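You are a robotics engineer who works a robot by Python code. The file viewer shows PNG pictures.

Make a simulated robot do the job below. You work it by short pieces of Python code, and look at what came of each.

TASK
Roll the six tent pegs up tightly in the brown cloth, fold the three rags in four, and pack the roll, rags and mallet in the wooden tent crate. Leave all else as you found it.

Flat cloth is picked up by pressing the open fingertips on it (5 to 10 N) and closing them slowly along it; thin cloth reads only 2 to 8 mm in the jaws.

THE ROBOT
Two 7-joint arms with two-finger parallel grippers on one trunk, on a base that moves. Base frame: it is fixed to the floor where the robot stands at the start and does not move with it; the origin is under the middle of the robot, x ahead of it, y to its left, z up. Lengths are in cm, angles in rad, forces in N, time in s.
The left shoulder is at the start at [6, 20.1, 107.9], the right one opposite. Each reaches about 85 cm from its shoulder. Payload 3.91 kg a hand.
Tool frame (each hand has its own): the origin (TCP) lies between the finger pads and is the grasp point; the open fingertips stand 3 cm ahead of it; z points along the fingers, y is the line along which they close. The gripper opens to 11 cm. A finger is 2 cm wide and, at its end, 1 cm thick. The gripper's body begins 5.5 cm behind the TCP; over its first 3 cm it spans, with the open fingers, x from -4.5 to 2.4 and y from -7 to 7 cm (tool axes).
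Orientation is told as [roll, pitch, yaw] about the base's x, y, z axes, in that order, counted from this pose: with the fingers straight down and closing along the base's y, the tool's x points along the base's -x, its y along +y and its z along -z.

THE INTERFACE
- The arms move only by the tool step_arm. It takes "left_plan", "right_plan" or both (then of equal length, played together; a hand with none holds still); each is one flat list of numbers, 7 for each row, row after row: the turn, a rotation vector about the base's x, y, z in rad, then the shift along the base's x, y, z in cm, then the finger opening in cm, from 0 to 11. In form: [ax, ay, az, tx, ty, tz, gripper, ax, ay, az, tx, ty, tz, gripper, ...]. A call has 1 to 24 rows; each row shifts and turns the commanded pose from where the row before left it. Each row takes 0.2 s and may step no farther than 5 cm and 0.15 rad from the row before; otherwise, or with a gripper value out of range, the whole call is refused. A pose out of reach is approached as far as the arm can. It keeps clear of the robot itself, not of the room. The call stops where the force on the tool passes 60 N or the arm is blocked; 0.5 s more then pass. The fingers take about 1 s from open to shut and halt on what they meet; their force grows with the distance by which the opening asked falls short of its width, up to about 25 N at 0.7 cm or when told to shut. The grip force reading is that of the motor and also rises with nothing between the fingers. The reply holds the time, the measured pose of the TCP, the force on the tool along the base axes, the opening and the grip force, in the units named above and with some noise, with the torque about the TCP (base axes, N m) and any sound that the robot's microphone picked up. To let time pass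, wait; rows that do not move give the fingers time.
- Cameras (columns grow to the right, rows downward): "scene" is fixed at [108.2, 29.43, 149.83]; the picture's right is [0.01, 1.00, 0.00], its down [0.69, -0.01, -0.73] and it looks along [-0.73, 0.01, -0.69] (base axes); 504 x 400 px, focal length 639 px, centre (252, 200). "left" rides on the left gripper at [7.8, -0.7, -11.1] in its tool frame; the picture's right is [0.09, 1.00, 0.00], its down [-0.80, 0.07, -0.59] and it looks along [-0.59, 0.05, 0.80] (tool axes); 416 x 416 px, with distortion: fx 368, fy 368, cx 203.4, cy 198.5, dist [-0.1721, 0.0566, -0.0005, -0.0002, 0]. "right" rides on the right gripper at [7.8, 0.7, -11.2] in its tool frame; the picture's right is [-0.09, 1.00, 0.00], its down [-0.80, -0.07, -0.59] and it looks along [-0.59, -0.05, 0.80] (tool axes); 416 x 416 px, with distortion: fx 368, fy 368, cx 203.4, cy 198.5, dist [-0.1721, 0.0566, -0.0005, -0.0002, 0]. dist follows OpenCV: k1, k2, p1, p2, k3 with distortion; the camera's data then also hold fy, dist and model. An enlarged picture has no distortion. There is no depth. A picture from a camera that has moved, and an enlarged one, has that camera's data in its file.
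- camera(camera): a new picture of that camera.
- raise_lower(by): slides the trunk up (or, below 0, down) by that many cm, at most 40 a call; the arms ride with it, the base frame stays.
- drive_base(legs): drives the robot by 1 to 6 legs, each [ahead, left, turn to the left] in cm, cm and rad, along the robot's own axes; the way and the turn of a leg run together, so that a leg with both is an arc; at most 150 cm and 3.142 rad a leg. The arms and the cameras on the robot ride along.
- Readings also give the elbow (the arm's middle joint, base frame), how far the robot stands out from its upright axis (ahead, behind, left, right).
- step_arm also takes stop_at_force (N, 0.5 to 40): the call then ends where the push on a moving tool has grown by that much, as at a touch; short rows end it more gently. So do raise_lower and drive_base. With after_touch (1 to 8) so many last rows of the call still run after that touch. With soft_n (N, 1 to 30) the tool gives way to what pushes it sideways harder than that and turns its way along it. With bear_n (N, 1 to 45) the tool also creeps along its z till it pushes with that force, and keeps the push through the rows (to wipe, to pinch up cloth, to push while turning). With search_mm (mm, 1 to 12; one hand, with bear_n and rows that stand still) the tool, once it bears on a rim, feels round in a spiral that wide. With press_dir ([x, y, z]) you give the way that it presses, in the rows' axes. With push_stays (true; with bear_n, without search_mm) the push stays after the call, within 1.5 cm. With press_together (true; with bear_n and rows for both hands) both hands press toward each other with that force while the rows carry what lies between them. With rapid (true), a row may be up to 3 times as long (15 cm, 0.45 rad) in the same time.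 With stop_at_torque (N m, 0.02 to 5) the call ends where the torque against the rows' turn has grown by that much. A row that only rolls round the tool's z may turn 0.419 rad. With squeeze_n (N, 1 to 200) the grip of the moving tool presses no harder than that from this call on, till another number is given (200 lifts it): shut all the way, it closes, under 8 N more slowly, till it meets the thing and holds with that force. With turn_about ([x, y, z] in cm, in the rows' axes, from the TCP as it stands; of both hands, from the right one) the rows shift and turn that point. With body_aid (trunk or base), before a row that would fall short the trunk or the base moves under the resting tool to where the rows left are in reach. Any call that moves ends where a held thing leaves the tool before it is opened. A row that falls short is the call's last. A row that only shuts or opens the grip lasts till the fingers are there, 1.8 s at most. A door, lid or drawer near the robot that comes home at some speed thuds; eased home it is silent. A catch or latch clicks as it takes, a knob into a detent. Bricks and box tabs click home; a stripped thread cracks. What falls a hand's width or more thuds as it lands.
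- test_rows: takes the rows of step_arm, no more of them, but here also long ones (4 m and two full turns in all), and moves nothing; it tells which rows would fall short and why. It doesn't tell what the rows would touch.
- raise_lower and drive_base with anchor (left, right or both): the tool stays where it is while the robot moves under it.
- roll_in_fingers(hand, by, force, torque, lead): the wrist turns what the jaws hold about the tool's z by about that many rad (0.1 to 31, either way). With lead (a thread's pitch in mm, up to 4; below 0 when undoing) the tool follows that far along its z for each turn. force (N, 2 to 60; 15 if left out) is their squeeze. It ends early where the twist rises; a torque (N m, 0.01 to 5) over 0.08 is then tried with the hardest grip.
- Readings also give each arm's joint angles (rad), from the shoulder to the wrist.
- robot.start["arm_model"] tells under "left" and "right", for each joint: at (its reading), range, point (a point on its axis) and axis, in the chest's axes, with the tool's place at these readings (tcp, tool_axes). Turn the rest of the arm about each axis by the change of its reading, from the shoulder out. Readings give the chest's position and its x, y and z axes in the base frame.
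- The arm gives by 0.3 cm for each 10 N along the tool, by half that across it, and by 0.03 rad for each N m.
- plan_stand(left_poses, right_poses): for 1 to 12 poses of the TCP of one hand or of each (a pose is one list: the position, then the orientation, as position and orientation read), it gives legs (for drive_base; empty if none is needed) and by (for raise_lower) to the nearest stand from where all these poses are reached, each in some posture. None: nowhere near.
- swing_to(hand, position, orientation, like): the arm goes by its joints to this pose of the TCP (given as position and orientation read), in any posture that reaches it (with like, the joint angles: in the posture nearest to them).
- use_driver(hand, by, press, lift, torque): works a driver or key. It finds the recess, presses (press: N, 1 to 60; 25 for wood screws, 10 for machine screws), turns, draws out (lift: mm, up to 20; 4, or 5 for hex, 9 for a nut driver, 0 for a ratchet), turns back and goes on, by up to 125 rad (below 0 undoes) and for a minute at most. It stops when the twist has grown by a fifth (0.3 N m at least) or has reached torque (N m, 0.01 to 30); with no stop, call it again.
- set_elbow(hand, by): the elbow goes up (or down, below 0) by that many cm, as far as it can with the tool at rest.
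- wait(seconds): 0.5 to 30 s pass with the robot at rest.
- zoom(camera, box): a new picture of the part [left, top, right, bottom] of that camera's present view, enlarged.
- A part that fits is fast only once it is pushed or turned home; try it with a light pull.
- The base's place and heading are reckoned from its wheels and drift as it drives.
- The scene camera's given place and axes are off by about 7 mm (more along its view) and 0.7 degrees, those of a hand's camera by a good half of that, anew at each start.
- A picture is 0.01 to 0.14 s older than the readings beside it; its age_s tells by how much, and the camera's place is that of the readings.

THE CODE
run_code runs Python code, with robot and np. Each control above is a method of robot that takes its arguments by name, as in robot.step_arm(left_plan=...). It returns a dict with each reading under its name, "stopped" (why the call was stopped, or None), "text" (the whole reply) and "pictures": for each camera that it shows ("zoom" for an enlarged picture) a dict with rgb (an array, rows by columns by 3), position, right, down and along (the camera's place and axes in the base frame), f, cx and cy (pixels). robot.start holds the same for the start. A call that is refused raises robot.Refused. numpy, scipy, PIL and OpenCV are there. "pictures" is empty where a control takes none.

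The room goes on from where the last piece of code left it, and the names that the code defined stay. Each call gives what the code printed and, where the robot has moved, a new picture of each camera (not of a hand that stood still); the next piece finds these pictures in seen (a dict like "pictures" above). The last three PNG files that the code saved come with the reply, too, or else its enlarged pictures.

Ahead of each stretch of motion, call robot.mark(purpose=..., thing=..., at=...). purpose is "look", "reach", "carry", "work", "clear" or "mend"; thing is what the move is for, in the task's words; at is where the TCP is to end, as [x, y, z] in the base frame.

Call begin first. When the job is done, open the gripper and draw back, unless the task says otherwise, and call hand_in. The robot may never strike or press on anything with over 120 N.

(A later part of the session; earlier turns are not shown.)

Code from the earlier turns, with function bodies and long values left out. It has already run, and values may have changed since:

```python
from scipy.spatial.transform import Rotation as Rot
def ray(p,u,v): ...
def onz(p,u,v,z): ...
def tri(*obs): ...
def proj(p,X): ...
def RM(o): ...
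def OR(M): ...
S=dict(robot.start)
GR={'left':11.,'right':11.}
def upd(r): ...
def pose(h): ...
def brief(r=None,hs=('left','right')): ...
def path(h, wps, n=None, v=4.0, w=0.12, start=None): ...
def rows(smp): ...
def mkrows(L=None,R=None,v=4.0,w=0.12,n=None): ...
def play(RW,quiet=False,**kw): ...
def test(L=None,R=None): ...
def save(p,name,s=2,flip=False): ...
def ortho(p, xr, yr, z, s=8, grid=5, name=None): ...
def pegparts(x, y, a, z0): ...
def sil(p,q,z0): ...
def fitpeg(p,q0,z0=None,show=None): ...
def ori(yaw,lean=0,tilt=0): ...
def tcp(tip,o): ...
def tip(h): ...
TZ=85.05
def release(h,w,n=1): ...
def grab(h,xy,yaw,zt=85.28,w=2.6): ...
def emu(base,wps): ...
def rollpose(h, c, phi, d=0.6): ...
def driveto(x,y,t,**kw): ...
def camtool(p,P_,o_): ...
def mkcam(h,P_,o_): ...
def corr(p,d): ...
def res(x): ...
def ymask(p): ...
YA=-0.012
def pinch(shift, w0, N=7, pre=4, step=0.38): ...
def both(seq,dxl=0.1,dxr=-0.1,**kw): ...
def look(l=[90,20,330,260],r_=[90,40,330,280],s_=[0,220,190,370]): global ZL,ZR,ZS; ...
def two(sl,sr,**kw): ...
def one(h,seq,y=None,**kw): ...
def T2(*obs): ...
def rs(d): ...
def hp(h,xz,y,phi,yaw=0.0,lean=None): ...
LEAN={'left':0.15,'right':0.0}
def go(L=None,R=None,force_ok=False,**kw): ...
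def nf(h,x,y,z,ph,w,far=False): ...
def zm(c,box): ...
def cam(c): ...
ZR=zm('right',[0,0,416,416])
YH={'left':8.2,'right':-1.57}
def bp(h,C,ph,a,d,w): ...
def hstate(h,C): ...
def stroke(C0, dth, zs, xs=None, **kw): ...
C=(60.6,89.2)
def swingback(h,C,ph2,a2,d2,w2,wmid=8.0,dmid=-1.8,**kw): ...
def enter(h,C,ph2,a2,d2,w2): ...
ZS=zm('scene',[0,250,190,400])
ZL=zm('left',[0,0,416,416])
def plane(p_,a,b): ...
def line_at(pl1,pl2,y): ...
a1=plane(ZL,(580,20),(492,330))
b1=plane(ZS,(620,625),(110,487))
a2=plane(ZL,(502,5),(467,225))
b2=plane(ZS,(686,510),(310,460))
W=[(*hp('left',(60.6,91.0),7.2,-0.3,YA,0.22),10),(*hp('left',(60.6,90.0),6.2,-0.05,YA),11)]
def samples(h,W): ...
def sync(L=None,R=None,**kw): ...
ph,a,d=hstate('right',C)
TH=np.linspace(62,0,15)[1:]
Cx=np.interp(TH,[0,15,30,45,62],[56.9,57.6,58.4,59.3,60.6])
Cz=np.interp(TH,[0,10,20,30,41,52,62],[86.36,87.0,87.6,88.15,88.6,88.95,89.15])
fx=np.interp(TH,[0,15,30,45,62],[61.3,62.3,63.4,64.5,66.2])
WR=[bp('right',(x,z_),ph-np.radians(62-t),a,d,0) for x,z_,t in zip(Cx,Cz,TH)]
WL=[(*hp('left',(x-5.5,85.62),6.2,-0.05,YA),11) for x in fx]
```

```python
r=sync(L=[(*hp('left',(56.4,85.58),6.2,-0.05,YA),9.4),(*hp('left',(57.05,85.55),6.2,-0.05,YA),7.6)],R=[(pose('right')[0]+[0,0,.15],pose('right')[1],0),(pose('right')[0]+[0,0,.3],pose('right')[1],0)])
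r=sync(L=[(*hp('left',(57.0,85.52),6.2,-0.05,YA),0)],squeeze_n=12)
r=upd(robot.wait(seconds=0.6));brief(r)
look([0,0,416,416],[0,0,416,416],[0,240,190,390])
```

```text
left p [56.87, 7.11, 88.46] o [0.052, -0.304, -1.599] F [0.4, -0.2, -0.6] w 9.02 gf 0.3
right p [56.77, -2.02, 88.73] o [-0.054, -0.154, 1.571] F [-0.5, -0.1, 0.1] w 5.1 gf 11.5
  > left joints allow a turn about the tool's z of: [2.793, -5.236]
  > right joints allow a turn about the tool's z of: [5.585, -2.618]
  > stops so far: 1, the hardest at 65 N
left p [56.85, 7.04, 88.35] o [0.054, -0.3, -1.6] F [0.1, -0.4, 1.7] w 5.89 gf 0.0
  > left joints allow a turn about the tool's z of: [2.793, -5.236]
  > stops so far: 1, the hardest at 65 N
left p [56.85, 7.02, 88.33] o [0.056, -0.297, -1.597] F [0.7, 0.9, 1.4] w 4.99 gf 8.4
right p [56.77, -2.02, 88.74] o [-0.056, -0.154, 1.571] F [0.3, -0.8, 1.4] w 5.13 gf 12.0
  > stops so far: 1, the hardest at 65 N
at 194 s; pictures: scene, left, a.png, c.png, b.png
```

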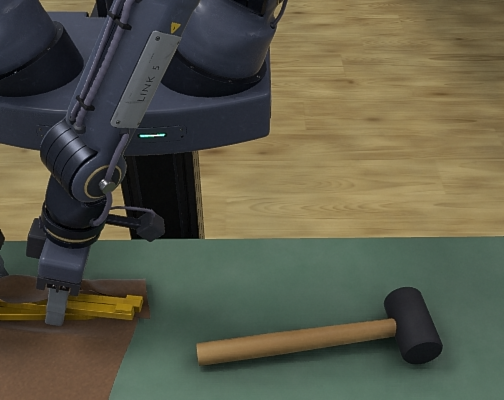

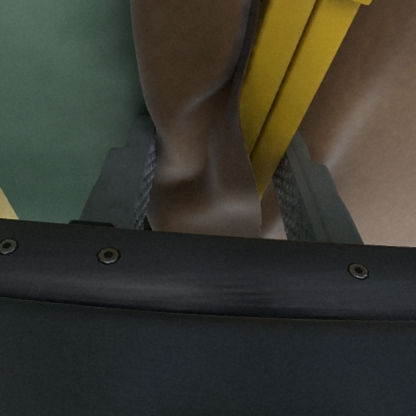

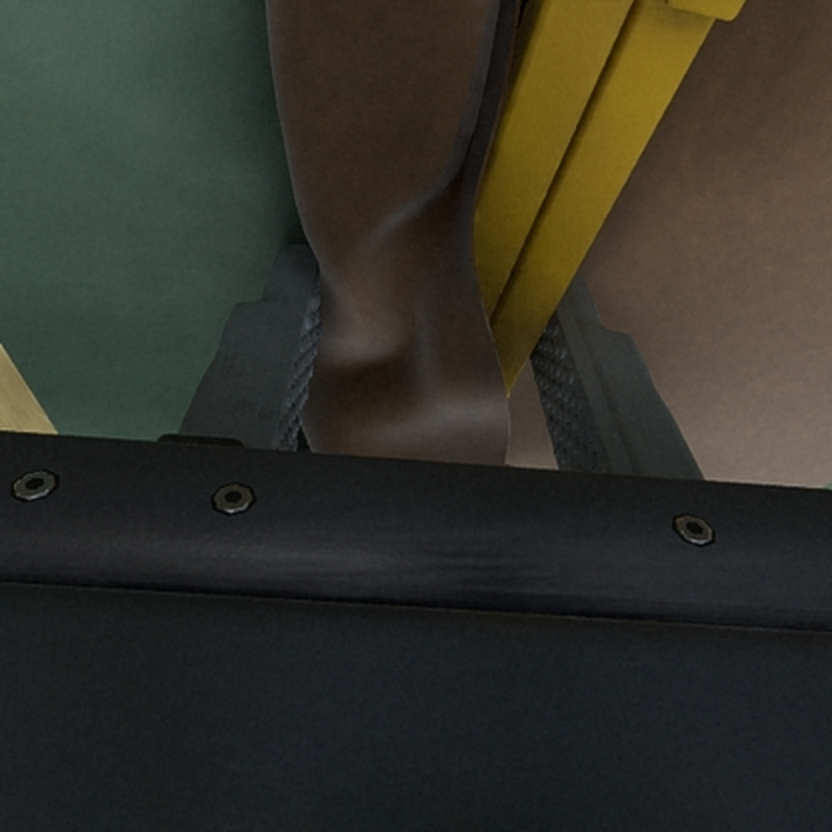

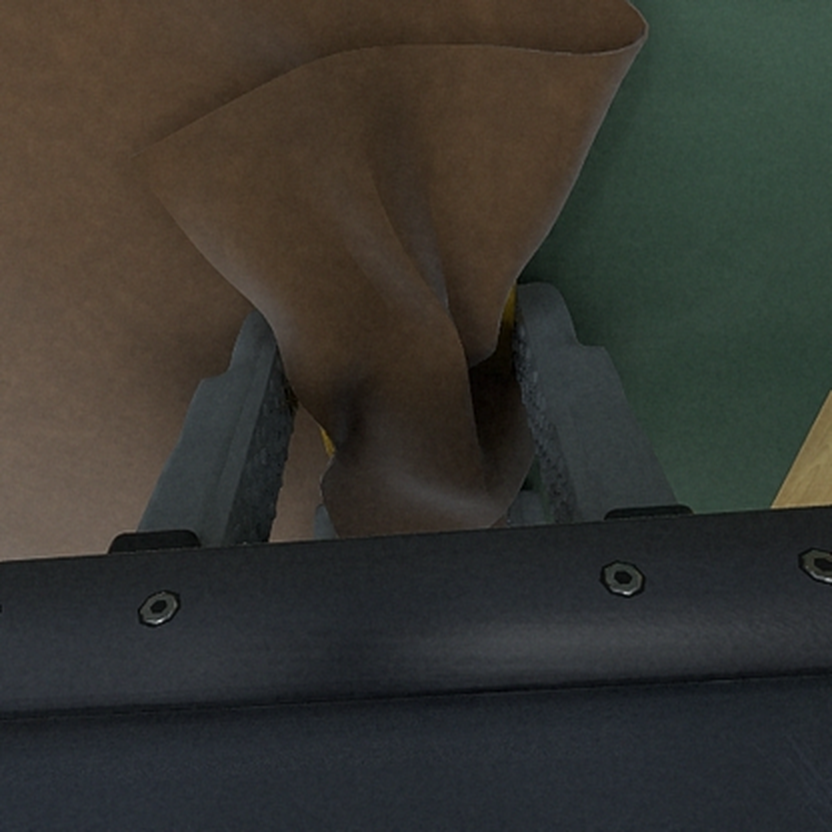

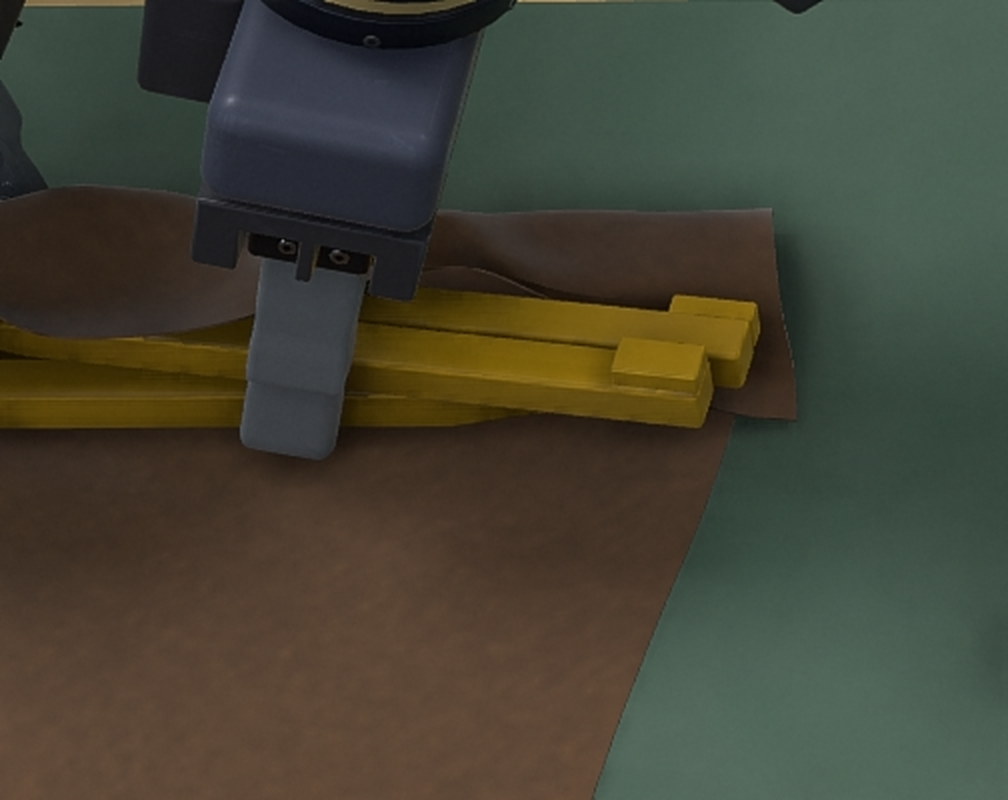

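```python
print(T2((ZL,738,14),(ZS,612,386)),T2((ZL,668,8),(ZS,620,339)))
for z_ in(87,87.4,87.8):print(z_,onz(ZS,750/2,321/2,z_),onz(ZS,706/2,396/2,z_),onz(ZS,757/2,303/2,z_))
a1=plane(ZL,(715,25),(530,350));b1=plane(ZS,(700,398),(370,367))
a2=plane(ZL,(633,5),(495,322));b2=plane(ZS,(660,350),(370,324))
for y in(16.5,13,9):print(y,line_at(a1,b1,y),line_at(a2,b2,y))
ortho(ZS,(50,72),(-2,22),TZ+1.2,36,grid=1,name='b')
```

```text
(array([60.266, 13.914, 87.715]), [0.08, 0.08]) (array([59.172, 14.024, 88.03 ]), [0.05, 0.05])
87 [57.907 16.821 87.   ] [60.078 16.036 87.   ] [57.371 16.93  87.   ]
87.4 [58.224 16.901 87.4  ] [60.381 16.121 87.4  ] [57.692 17.009 87.4  ]
87.8 [58.541 16.981 87.8  ] [60.684 16.206 87.8  ] [58.012 17.089 87.8  ]
16.5 [60.563 16.5   87.483] [59.258 16.5   87.419]
13 [60.076 13.    87.453] [58.837 13.    87.461]
9 [59.519  9.    87.42 ] [58.356  9.    87.508]
at 194 s; pictures: b.png
```

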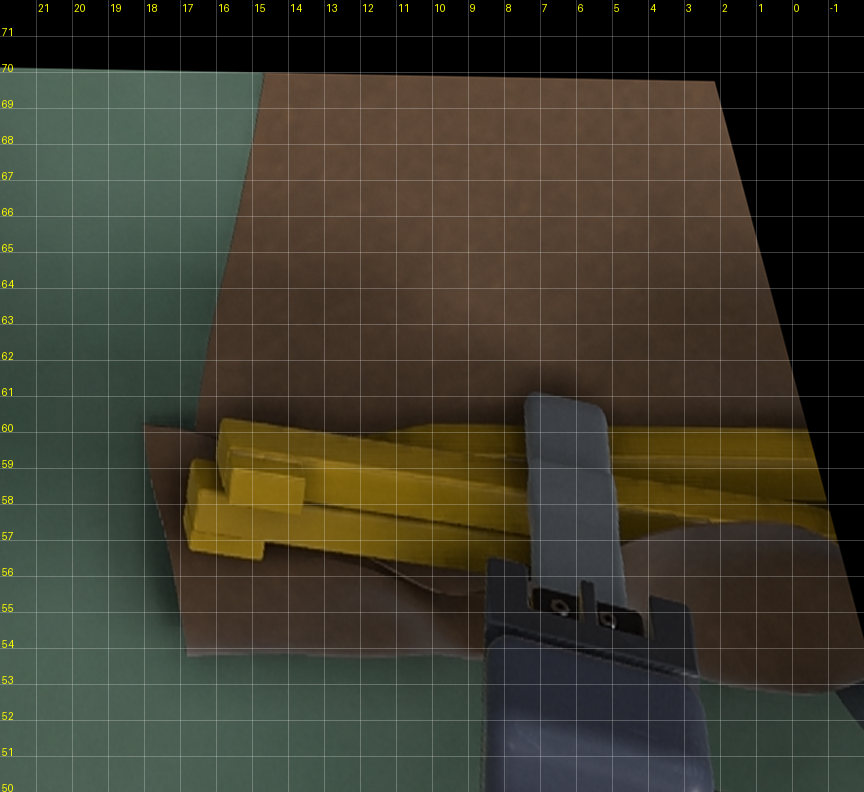

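```python
robot.mark(purpose="mend",thing="tent pegs",at=[59,15.2,89.6])
r=go(L=[(*hp('left',(56.9,85.55),6.2,-0.05,YA),6.4)],n=2,quiet=True,squeeze_n=200)
r=go(L=[(*hp('left',(57,89.6),6.6,-0.03,YA),6.4),(*hp('left',(58.5,90.3),13,0,YA,0.15),3),(*hp('left',(59.6,89.3),18.8,0,-0.1,0.0),0),(*hp('left',(59.6,86.6),18.9,0,-0.1,0.0),0)],v=2.0,quiet=True)
pa=zm('scene',[0,240,190,390])
r=go(L=[(*hp('left',(59.0,86.6),15.2,0,-0.1,0.0),0)],v=0.5,stop_at_force=3)
print(tip('left'))
look([0,0,416,416],[0,0,416,416],[0,240,190,390]);save(pa,'a')
```

```text
left p [58.97, 15.18, 89.59] o [0.002, 0.004, -1.676] F [0.4, 0.0, 0.1] w 0.0 gf 18.9
  > left joints allow a turn about the tool's z of: [2.618, -5.061]
  > stops so far: 1, the hardest at 65 N
[58.977 15.191 86.59 ]
at 202 s; pictures: scene, left, c.png, b.png, a.png
```

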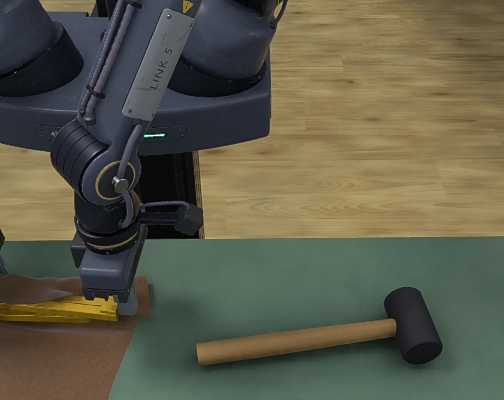

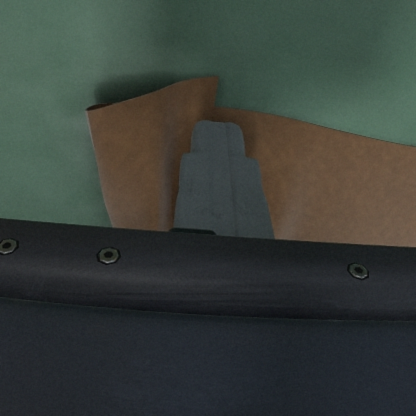

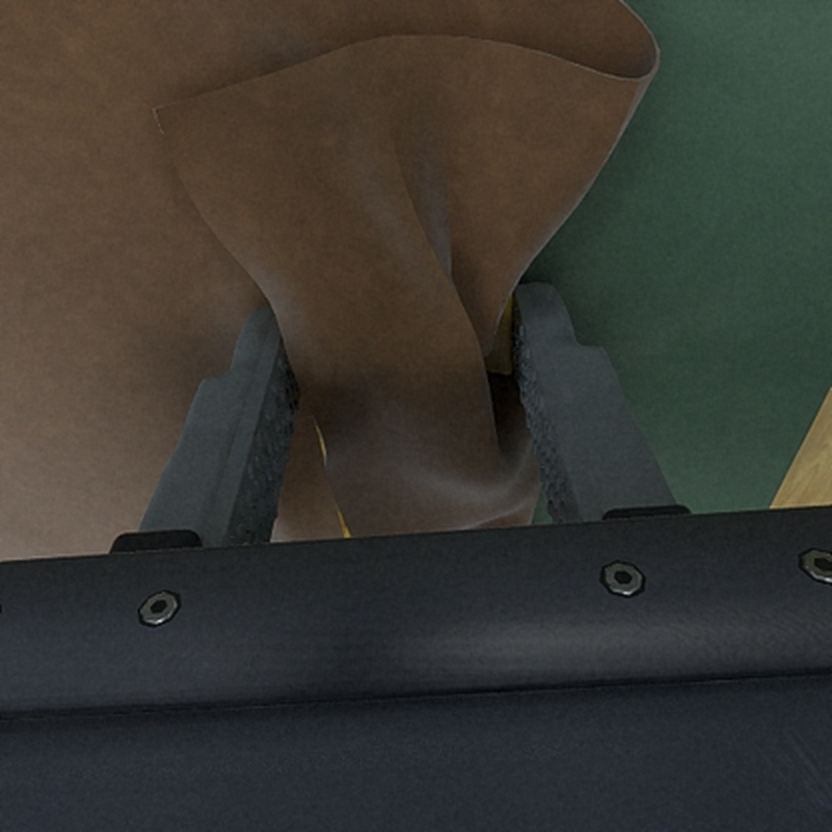

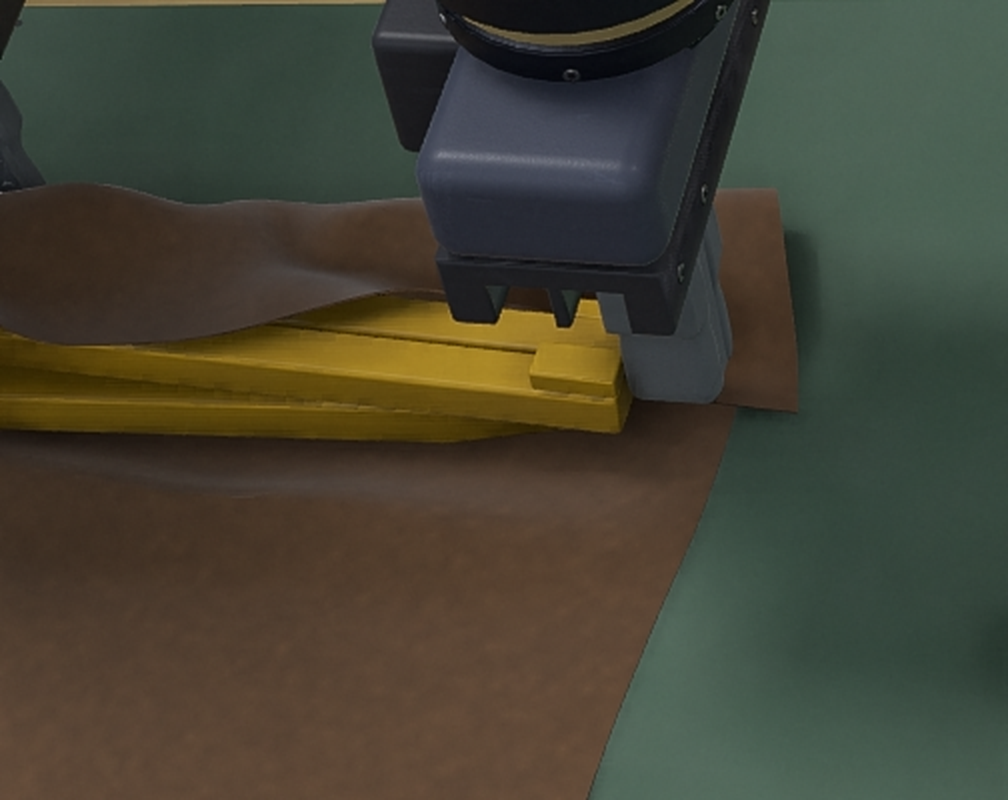

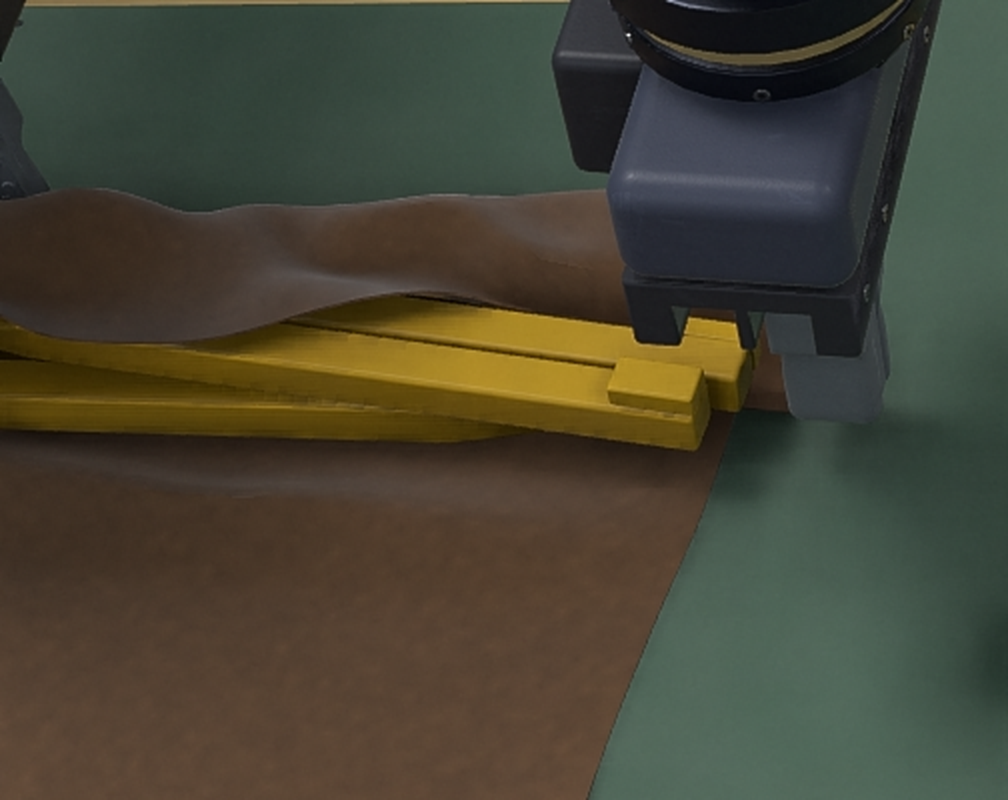

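```python
robot.mark(purpose="work",thing="brown cloth",at=[56.8,7.1,88.4])
YH['left']=5.9
r=go(L=[(*hp('left',(59.0,87.0),15.9,0,-0.1,0.0),0),(*hp('left',(58.6,90.3),15,0,-0.05,0.05),2),(*hp('left',(57.3,90.8),9,-0.03,YA,0.22),7),(*hp('left',(56.8,89.6),5.9,-0.05,YA),8.2)],v=1.8,quiet=True)
pa=zm('left',[0,0,416,416]);ortho(pa,(50,66),(-2,18),TZ+1.2,40,grid=1,name='a');save(pa,'c')
ZS=zm('scene',[0,240,190,390]);save(ZS,'b');brief()
```

```text
left p [56.65, 6.81, 92.42] o [0.045, -0.295, -1.593] F [0.2, -0.3, -0.9] w 8.21 gf 0.1
right p [56.77, -2.02, 88.74] o [-0.054, -0.154, 1.571] F [-0.2, 0.2, 0.6] w 5.08 gf 10.6
at 205 s; pictures: scene, left, a.png, c.png, b.png
```

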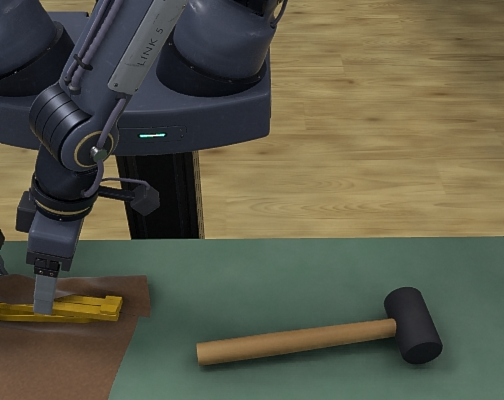

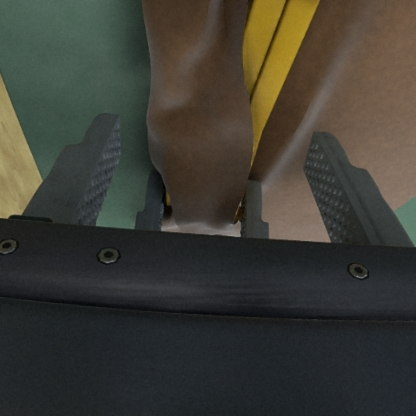

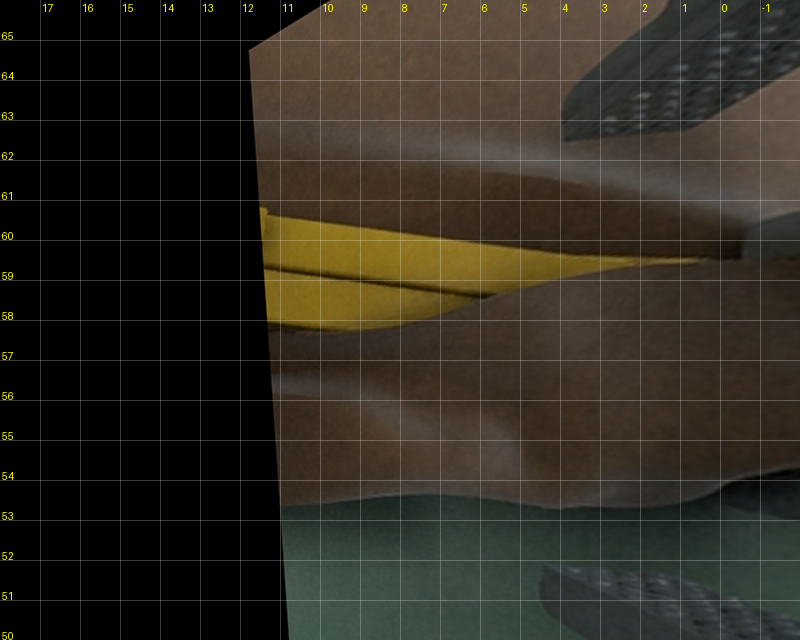

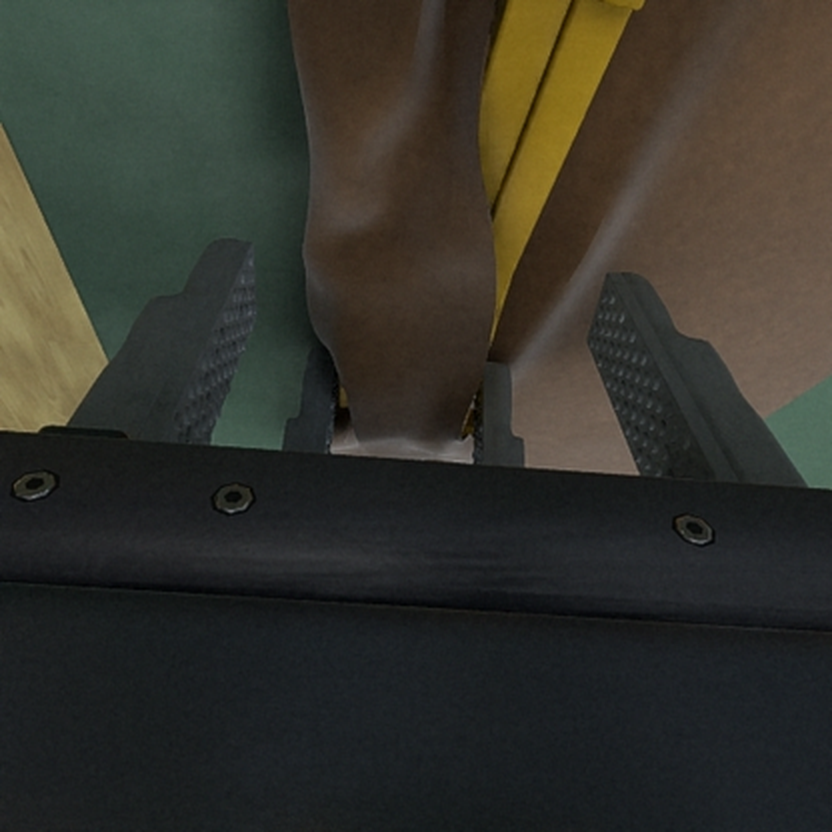

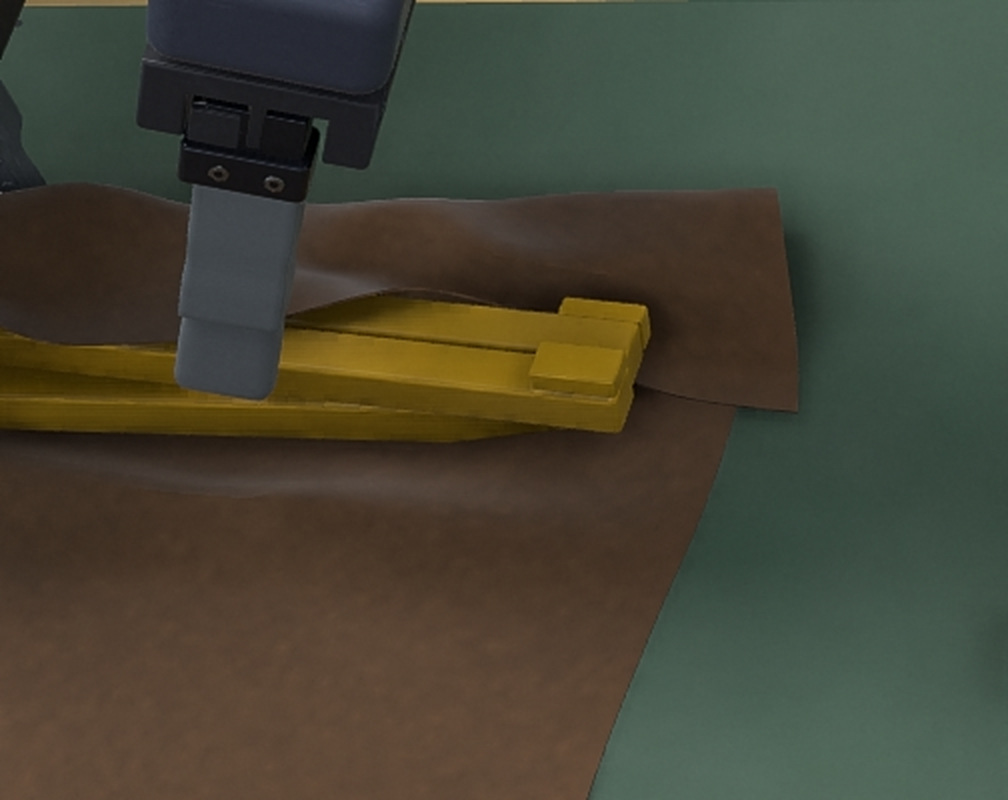

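```python
def shut(h,N=12,tmax=4):
    r=play({h:[[0,0,0,0,0,0,0]]},quiet=True,squeeze_n=N)
    for i in range(tmax):
        if S[h+'_grasp_force']>0.7*N: break
        r=upd(robot.wait(seconds=0.5))
    brief(r,(h,));return r
r=go(L=[(*hp('left',(56.6,88.2),5.9,-0.05,YA),7.4),(*hp('left',(56.6,85.68),5.9,-0.05,YA),7.4)],v=0.5,stop_at_force=3)
print(tip('left'))
if tip('left')[2]<85.85:
    r=go(L=[(*hp('left',(56.95,85.6),5.9,-0.05,YA),6.2)],n=2,quiet=True)
    shut('left',15)
brief()
look([0,0,416,416],[0,0,416,416],[0,240,190,390])
```

```text
left p [56.46, 6.86, 88.51] o [0.051, -0.304, -1.597] F [0.3, 0.0, -0.9] w 7.42 gf 0.1
  > left joints allow a turn about the tool's z of: [2.793, -5.236]
  > stops so far: 1, the hardest at 65 N
[56.589  5.959 85.651]
left p [56.85, 6.72, 88.54] o [0.054, -0.304, -1.602] F [0.2, 0.2, 1.7] w 4.87 gf 13.9
  > left joints allow a turn about the tool's z of: [2.793, -5.236]
  > stops so far: 1, the hardest at 65 N
left p [56.85, 6.72, 88.54] o [0.054, -0.304, -1.602] F [0.2, 0.2, 1.7] w 4.87 gf 13.9
right p [56.76, -2.02, 88.72] o [-0.052, -0.154, 1.571] F [-0.4, -0.4, -0.2] w 5.13 gf 11.3
at 216 s; pictures: scene, left, a.png, c.png, b.png
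```

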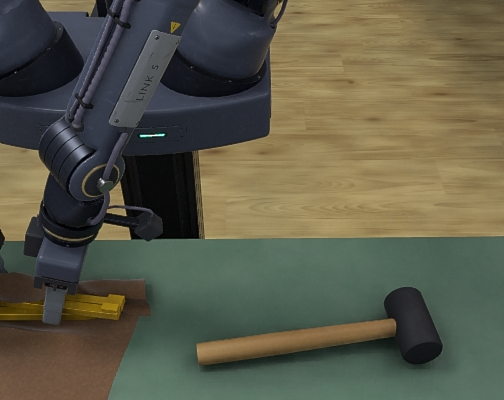

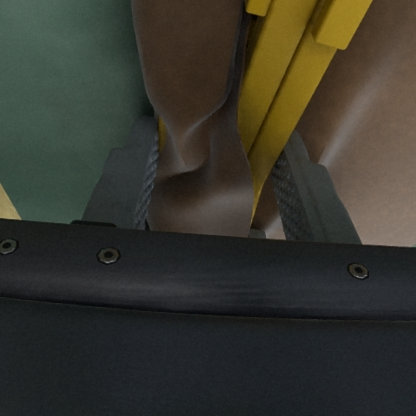

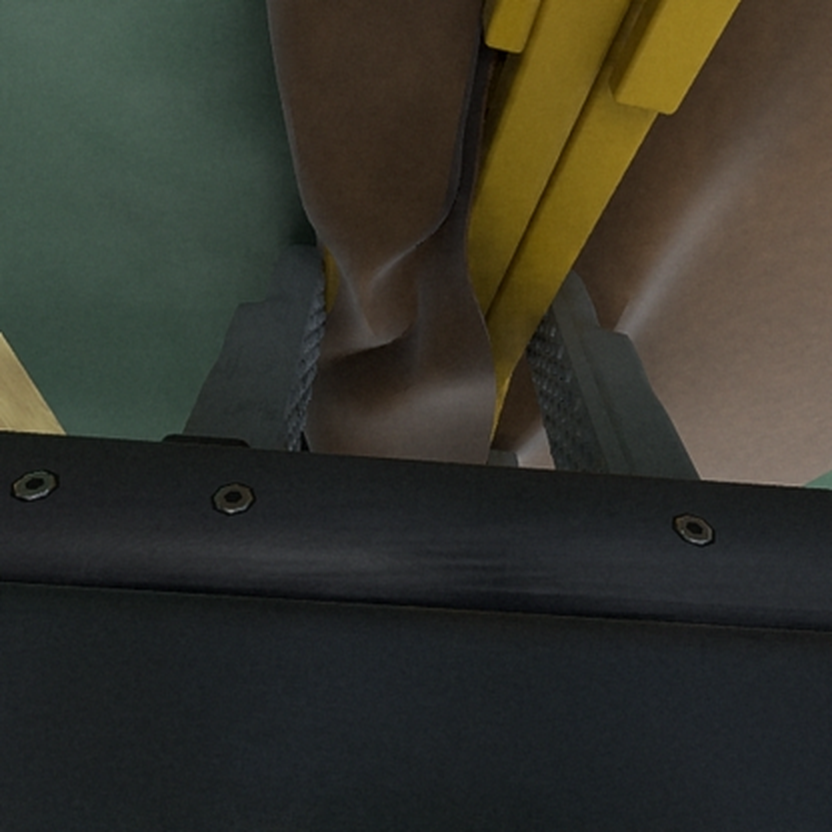

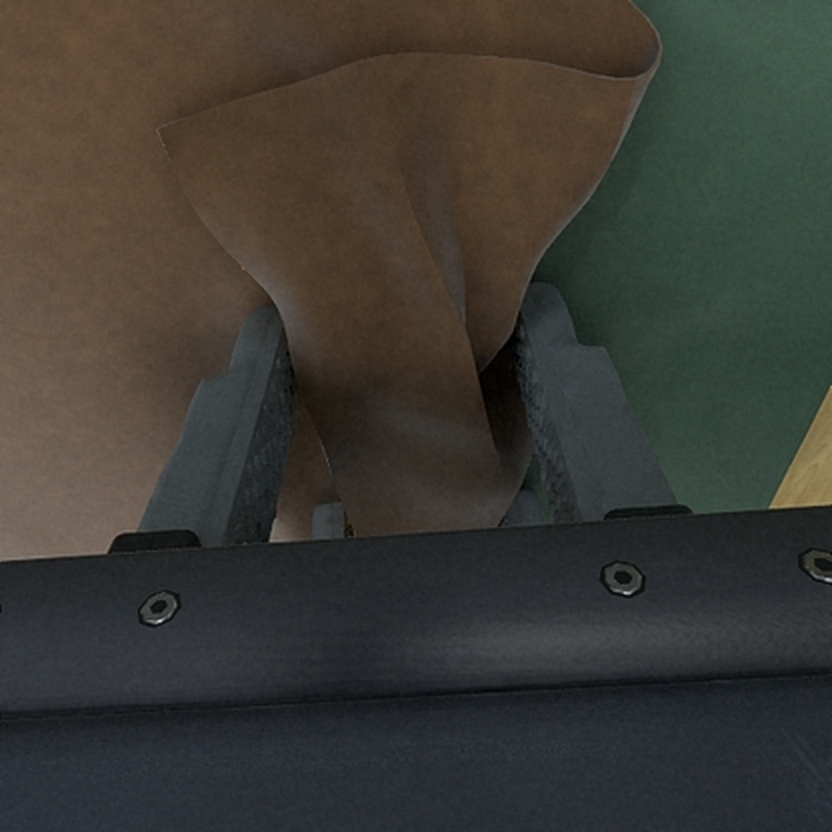

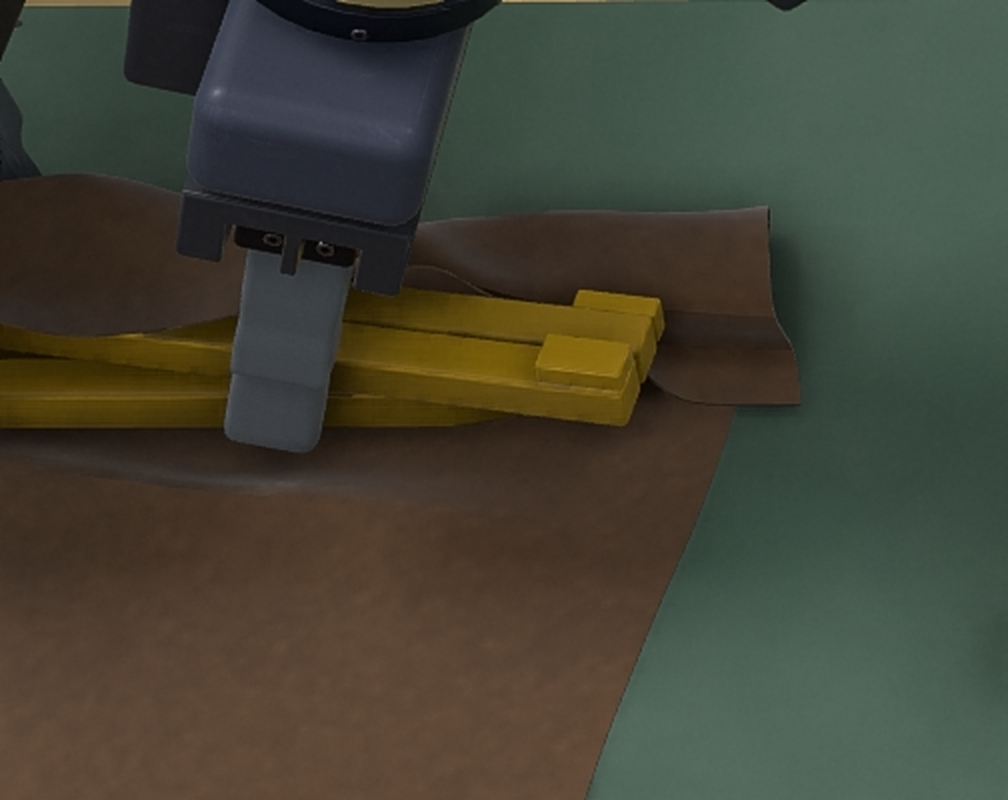

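```python
def stroke(hs,C0,dth,zs,x1=None,dy=0,**kw):
    W={};n=len(zs)
    for h in hs:
        ph,a,d=hstate(h,C0);y0=tip(h)[1];W[h]=[]
        for i in range(n):
            f=(i+1)/n;YH[h]=y0+dy*f
            W[h].append(bp(h,(C0[0] if x1 is None else C0[0]+(x1-C0[0])*f,zs[i]),ph+dth*f,a,d,0))
    return sync(W.get('left'),W.get('right'),**kw)
C=(56.95,86.5)
print([hstate(h,C) for h in('left','right')])
th=np.linspace(0,0.9,11)[1:]
zs=np.maximum(86.5,85.15+0.5+3.6*np.sin(th)+0.85*np.cos(th));zs[-1]+=0.15;print(zs)
r=stroke(('left','right'),C,0.9,zs,dy=-1.2)
C=(56.95,zs[-1]);print(C,[hstate(h,C) for h in('left','right')],YH)
look([0,0,416,416],[0,0,416,416],[0,240,190,390])
y0=YH['right'];YH['right']=YH['left']-2.9
test(R=[bp('right',C,-0.67,0.5,-2.5,7),bp('right',C,-0.67,0.5,2.0,6.2)]);YH['right']=y0
```

```text
[(np.float64(-0.04680059833989611), np.float64(-0.004452133193014841), np.float64(0.818956310622778)), (np.float64(-0.052590096619212885), np.float64(-0.07304111165398154), np.float64(0.7376695438956107))]
[86.82  87.131 87.429 87.714 87.981 88.23  88.458 88.663 88.844 89.148]
left p [58.56, 5.47, 90.44] o [-0.873, -0.194, -1.363] F [-1.1, -0.1, -2.0] w 4.84 gf 13.8
right p [58.69, -3.26, 90.67] o [0.848, -0.101, 1.449] F [0.0, -0.1, -0.1] w 5.13 gf 12.4
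  > left joints allow a turn about the tool's z of: [2.443, -4.538]
  > right joints allow a turn about the tool's z of: [5.061, -2.269]
  > stops so far: 1, the hardest at 65 N
(56.95, np.float64(89.14834534768902)) [(np.float64(0.8544869878996688), np.float64(0.08292482599514356), np.float64(0.8181971845474124)), (np.float64(0.8414108198805749), np.float64(0.0250347560689845), np.float64(0.6512790070391269))] {'left': np.float64(4.618676251149002), 'right': np.float64(-2.7604142364393747)}
every row is in reach
at 222 s; pictures: scene, right, left, a.png, c.png, b.png
```

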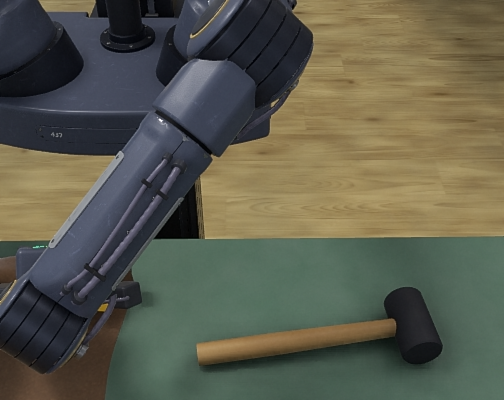

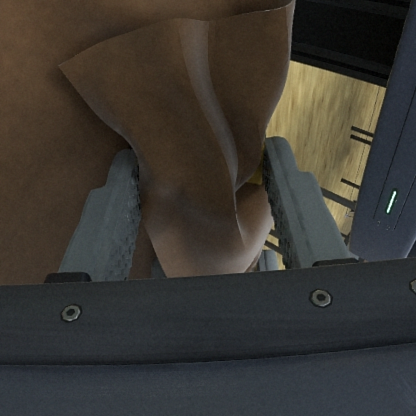

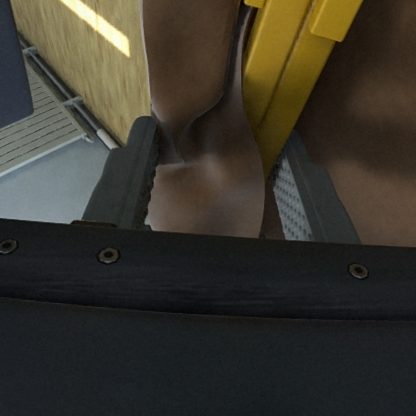

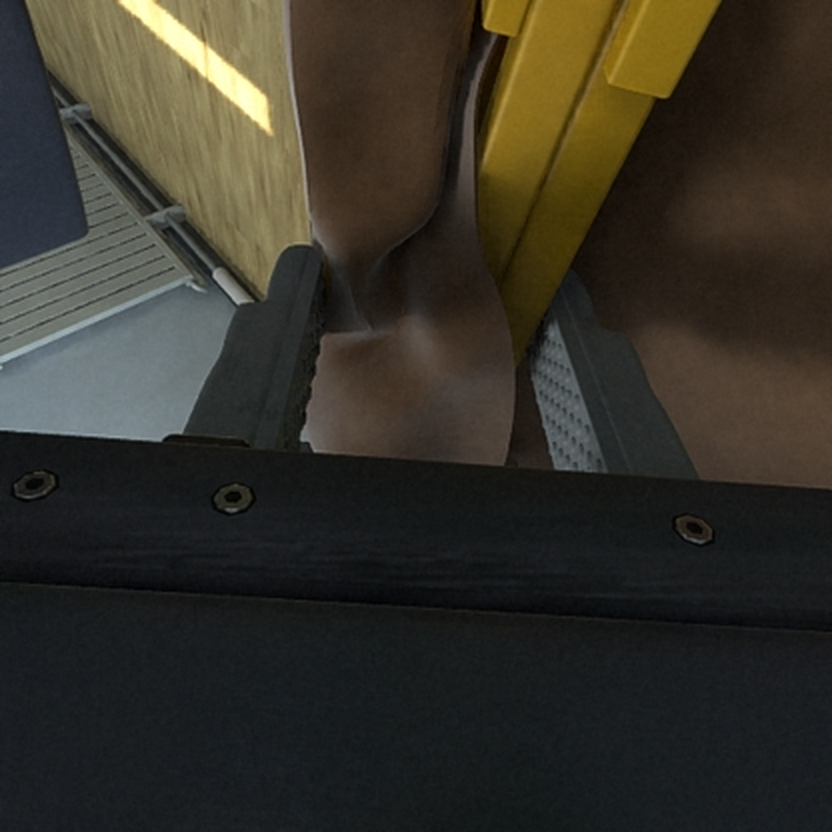

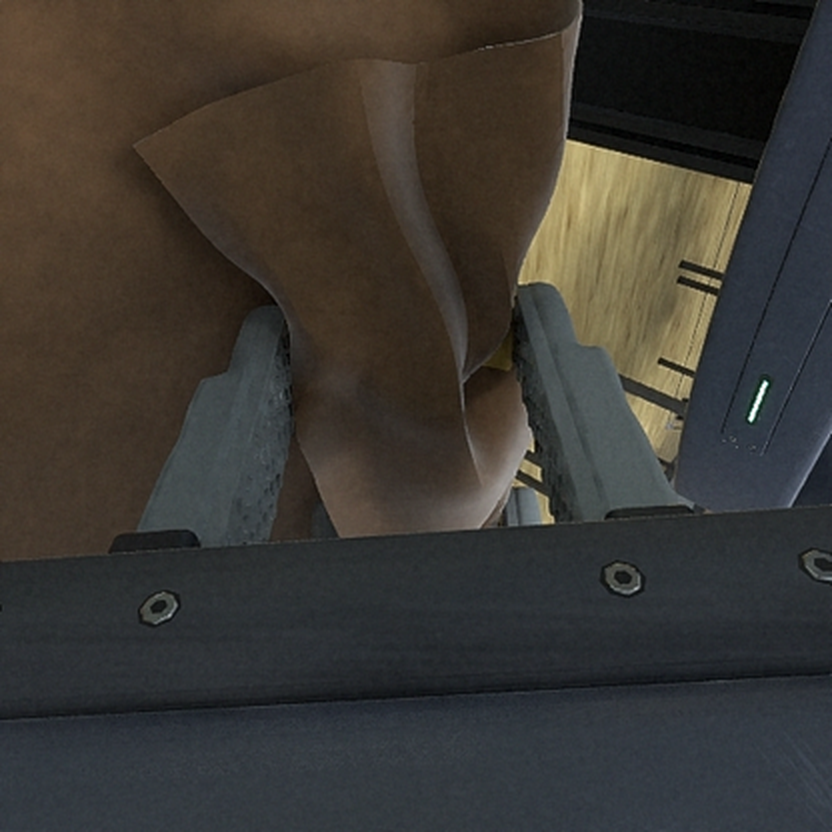

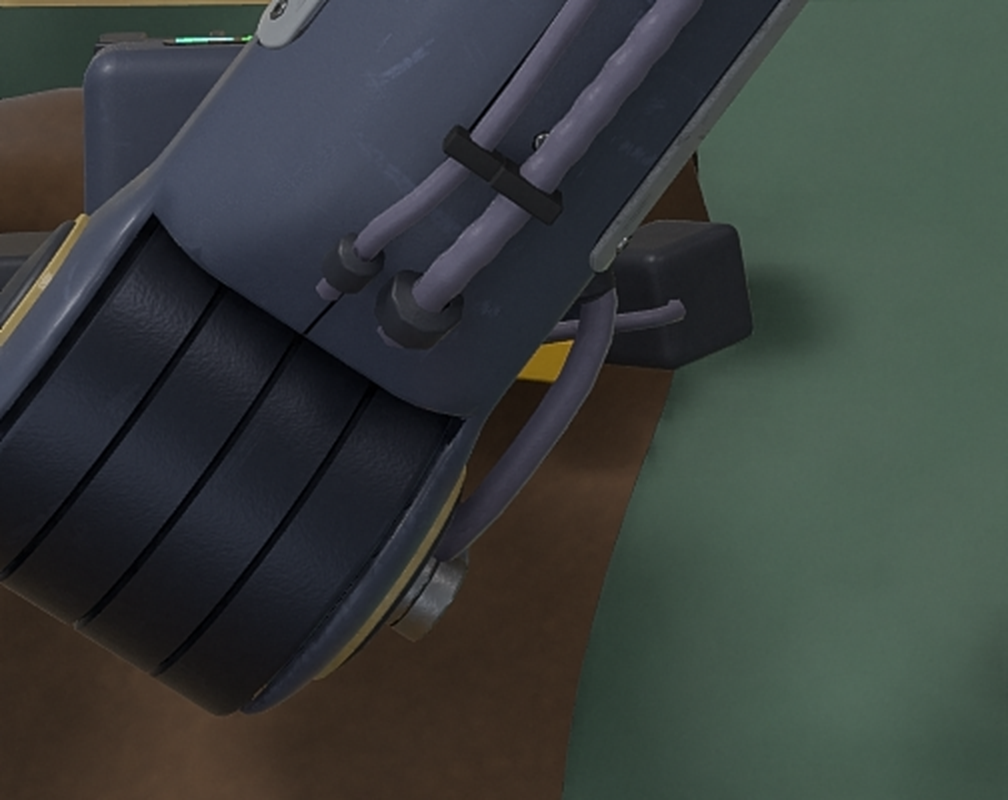

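```python
def swing(h,C,ph2,a2,w2,y2,yout=None,dmid=-3.4,wmid=7.6):
    ph,a,d=hstate(h,C);w=S[h+'_gripper_width'];k=h[0].upper();y0=tip(h)[1];YH[h]=y0
    yout=y0 if yout is None else yout
    go(**{k:[bp(h,C,ph,a-0.4,d,w+1.3)]},n=2,quiet=True,squeeze_n=200)
    W=[bp(h,C,ph,a-0.45,-1.5,w+1.4),bp(h,C,ph,a-0.4,dmid,max(w+1.5,wmid-1))]
    for f,yy in((0.1,y0+(yout-y0)*.8),(0.3,yout),(0.5,yout),(0.7,yout),(0.88,(yout+y2)/2),(1,y2)):
        YH[h]=yy;W.append(bp(h,C,ph+(ph2-ph)*f,a2*f,dmid,wmid if f<0.8 else (wmid+w2)/2 if f<1 else w2))
    r=go(**{k:W},v=1.6,w=0.14)
    return r
r=swing('right',C,-0.67,0.7,6.6,1.7);brief()
look([0,0,416,416],[0,0,416,416],[0,240,190,390])
```

```text
right p [53.58, 1.23, 94.56] o [-0.679, -0.12, 1.651] F [-0.4, 0.3, 0.1] w 6.64 gf 0.0
  > right joints allow a turn about the tool's z of: [6.283, -1.571]
  > stops so far: 1, the hardest at 65 N
left p [58.48, 5.59, 90.45] o [-0.869, -0.194, -1.363] F [-2.0, 0.2, -1.0] w 4.87 gf 13.4
right p [53.58, 1.23, 94.56] o [-0.679, -0.12, 1.651] F [-0.4, 0.3, 0.1] w 6.64 gf 0.0
at 229 s; pictures: scene, right, a.png, c.png, b.png
```

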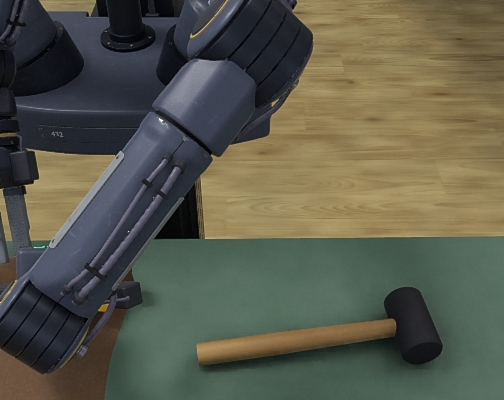

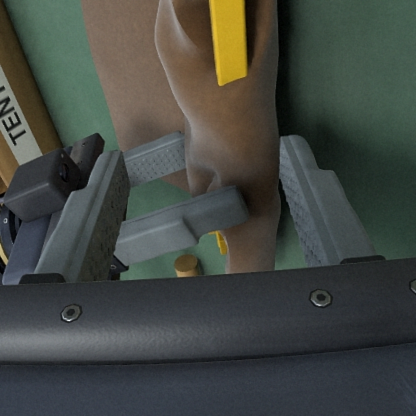

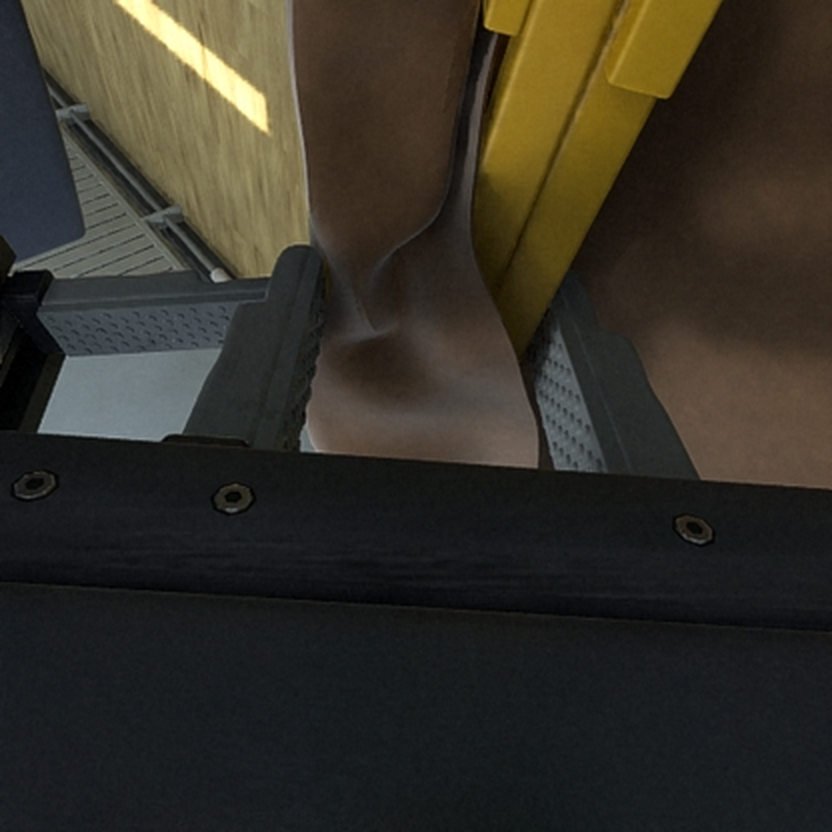

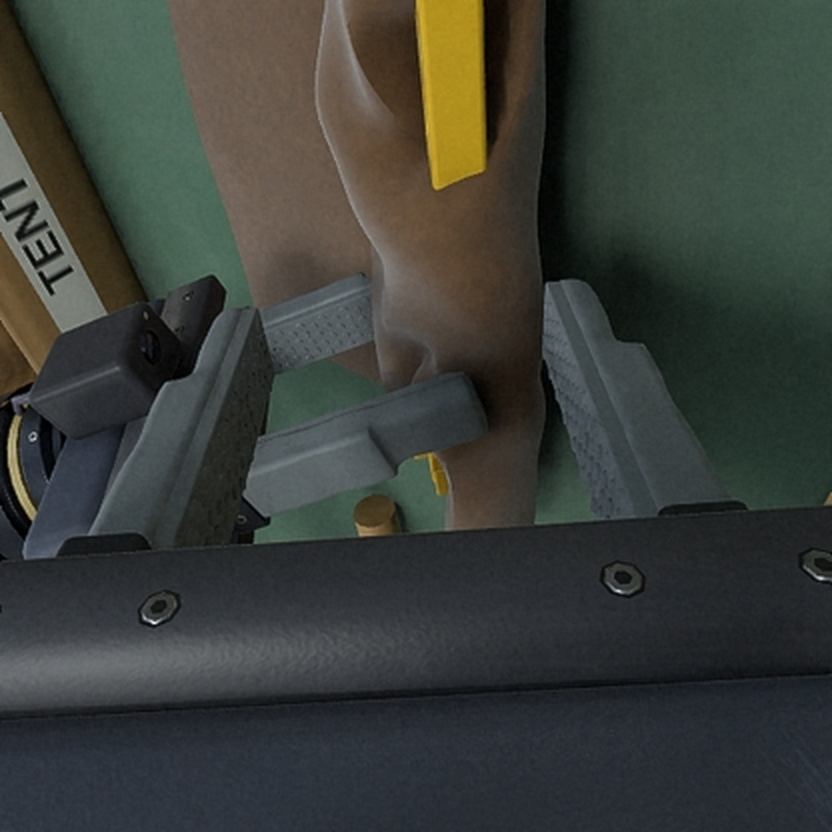

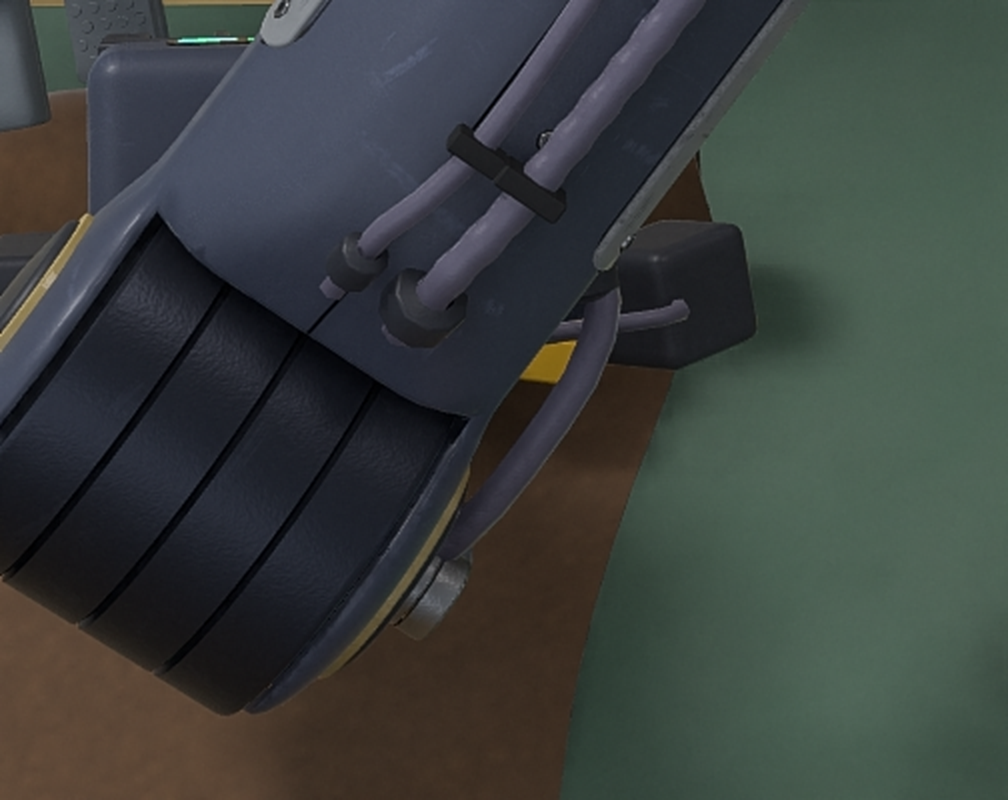

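```python
za=zm('right',[140,0,300,160]);save(za,'a')
Rr=cam('right');save(Rr,'b')
P_=np.array(C)
th=0.9;U=np.array([np.cos(th),0,-np.sin(th)]);V=np.array([np.sin(th),0,np.cos(th)]);C3=np.array([C[0],0,C[1]])
for y in(-7,-5,-3,-1,1,3):
    print(y,[ (2*proj(ZR,C3+U*-2.35+V*v+[0,y,0])[0][0]).round(0) for v in(-1.3,-0.2)])
```

```text
-7 [array([ 473., -142.]), array([ 405., -133.])]
-5 [array([477.,  -1.]), array([416.,   6.])]
-3 [array([479., 110.]), array([425., 116.])]
-1 [array([482., 200.]), array([433., 205.])]
1 [array([484., 274.]), array([439., 278.])]
3 [array([485., 336.]), array([444., 340.])]
at 229 s; pictures: a.png, b.png
```

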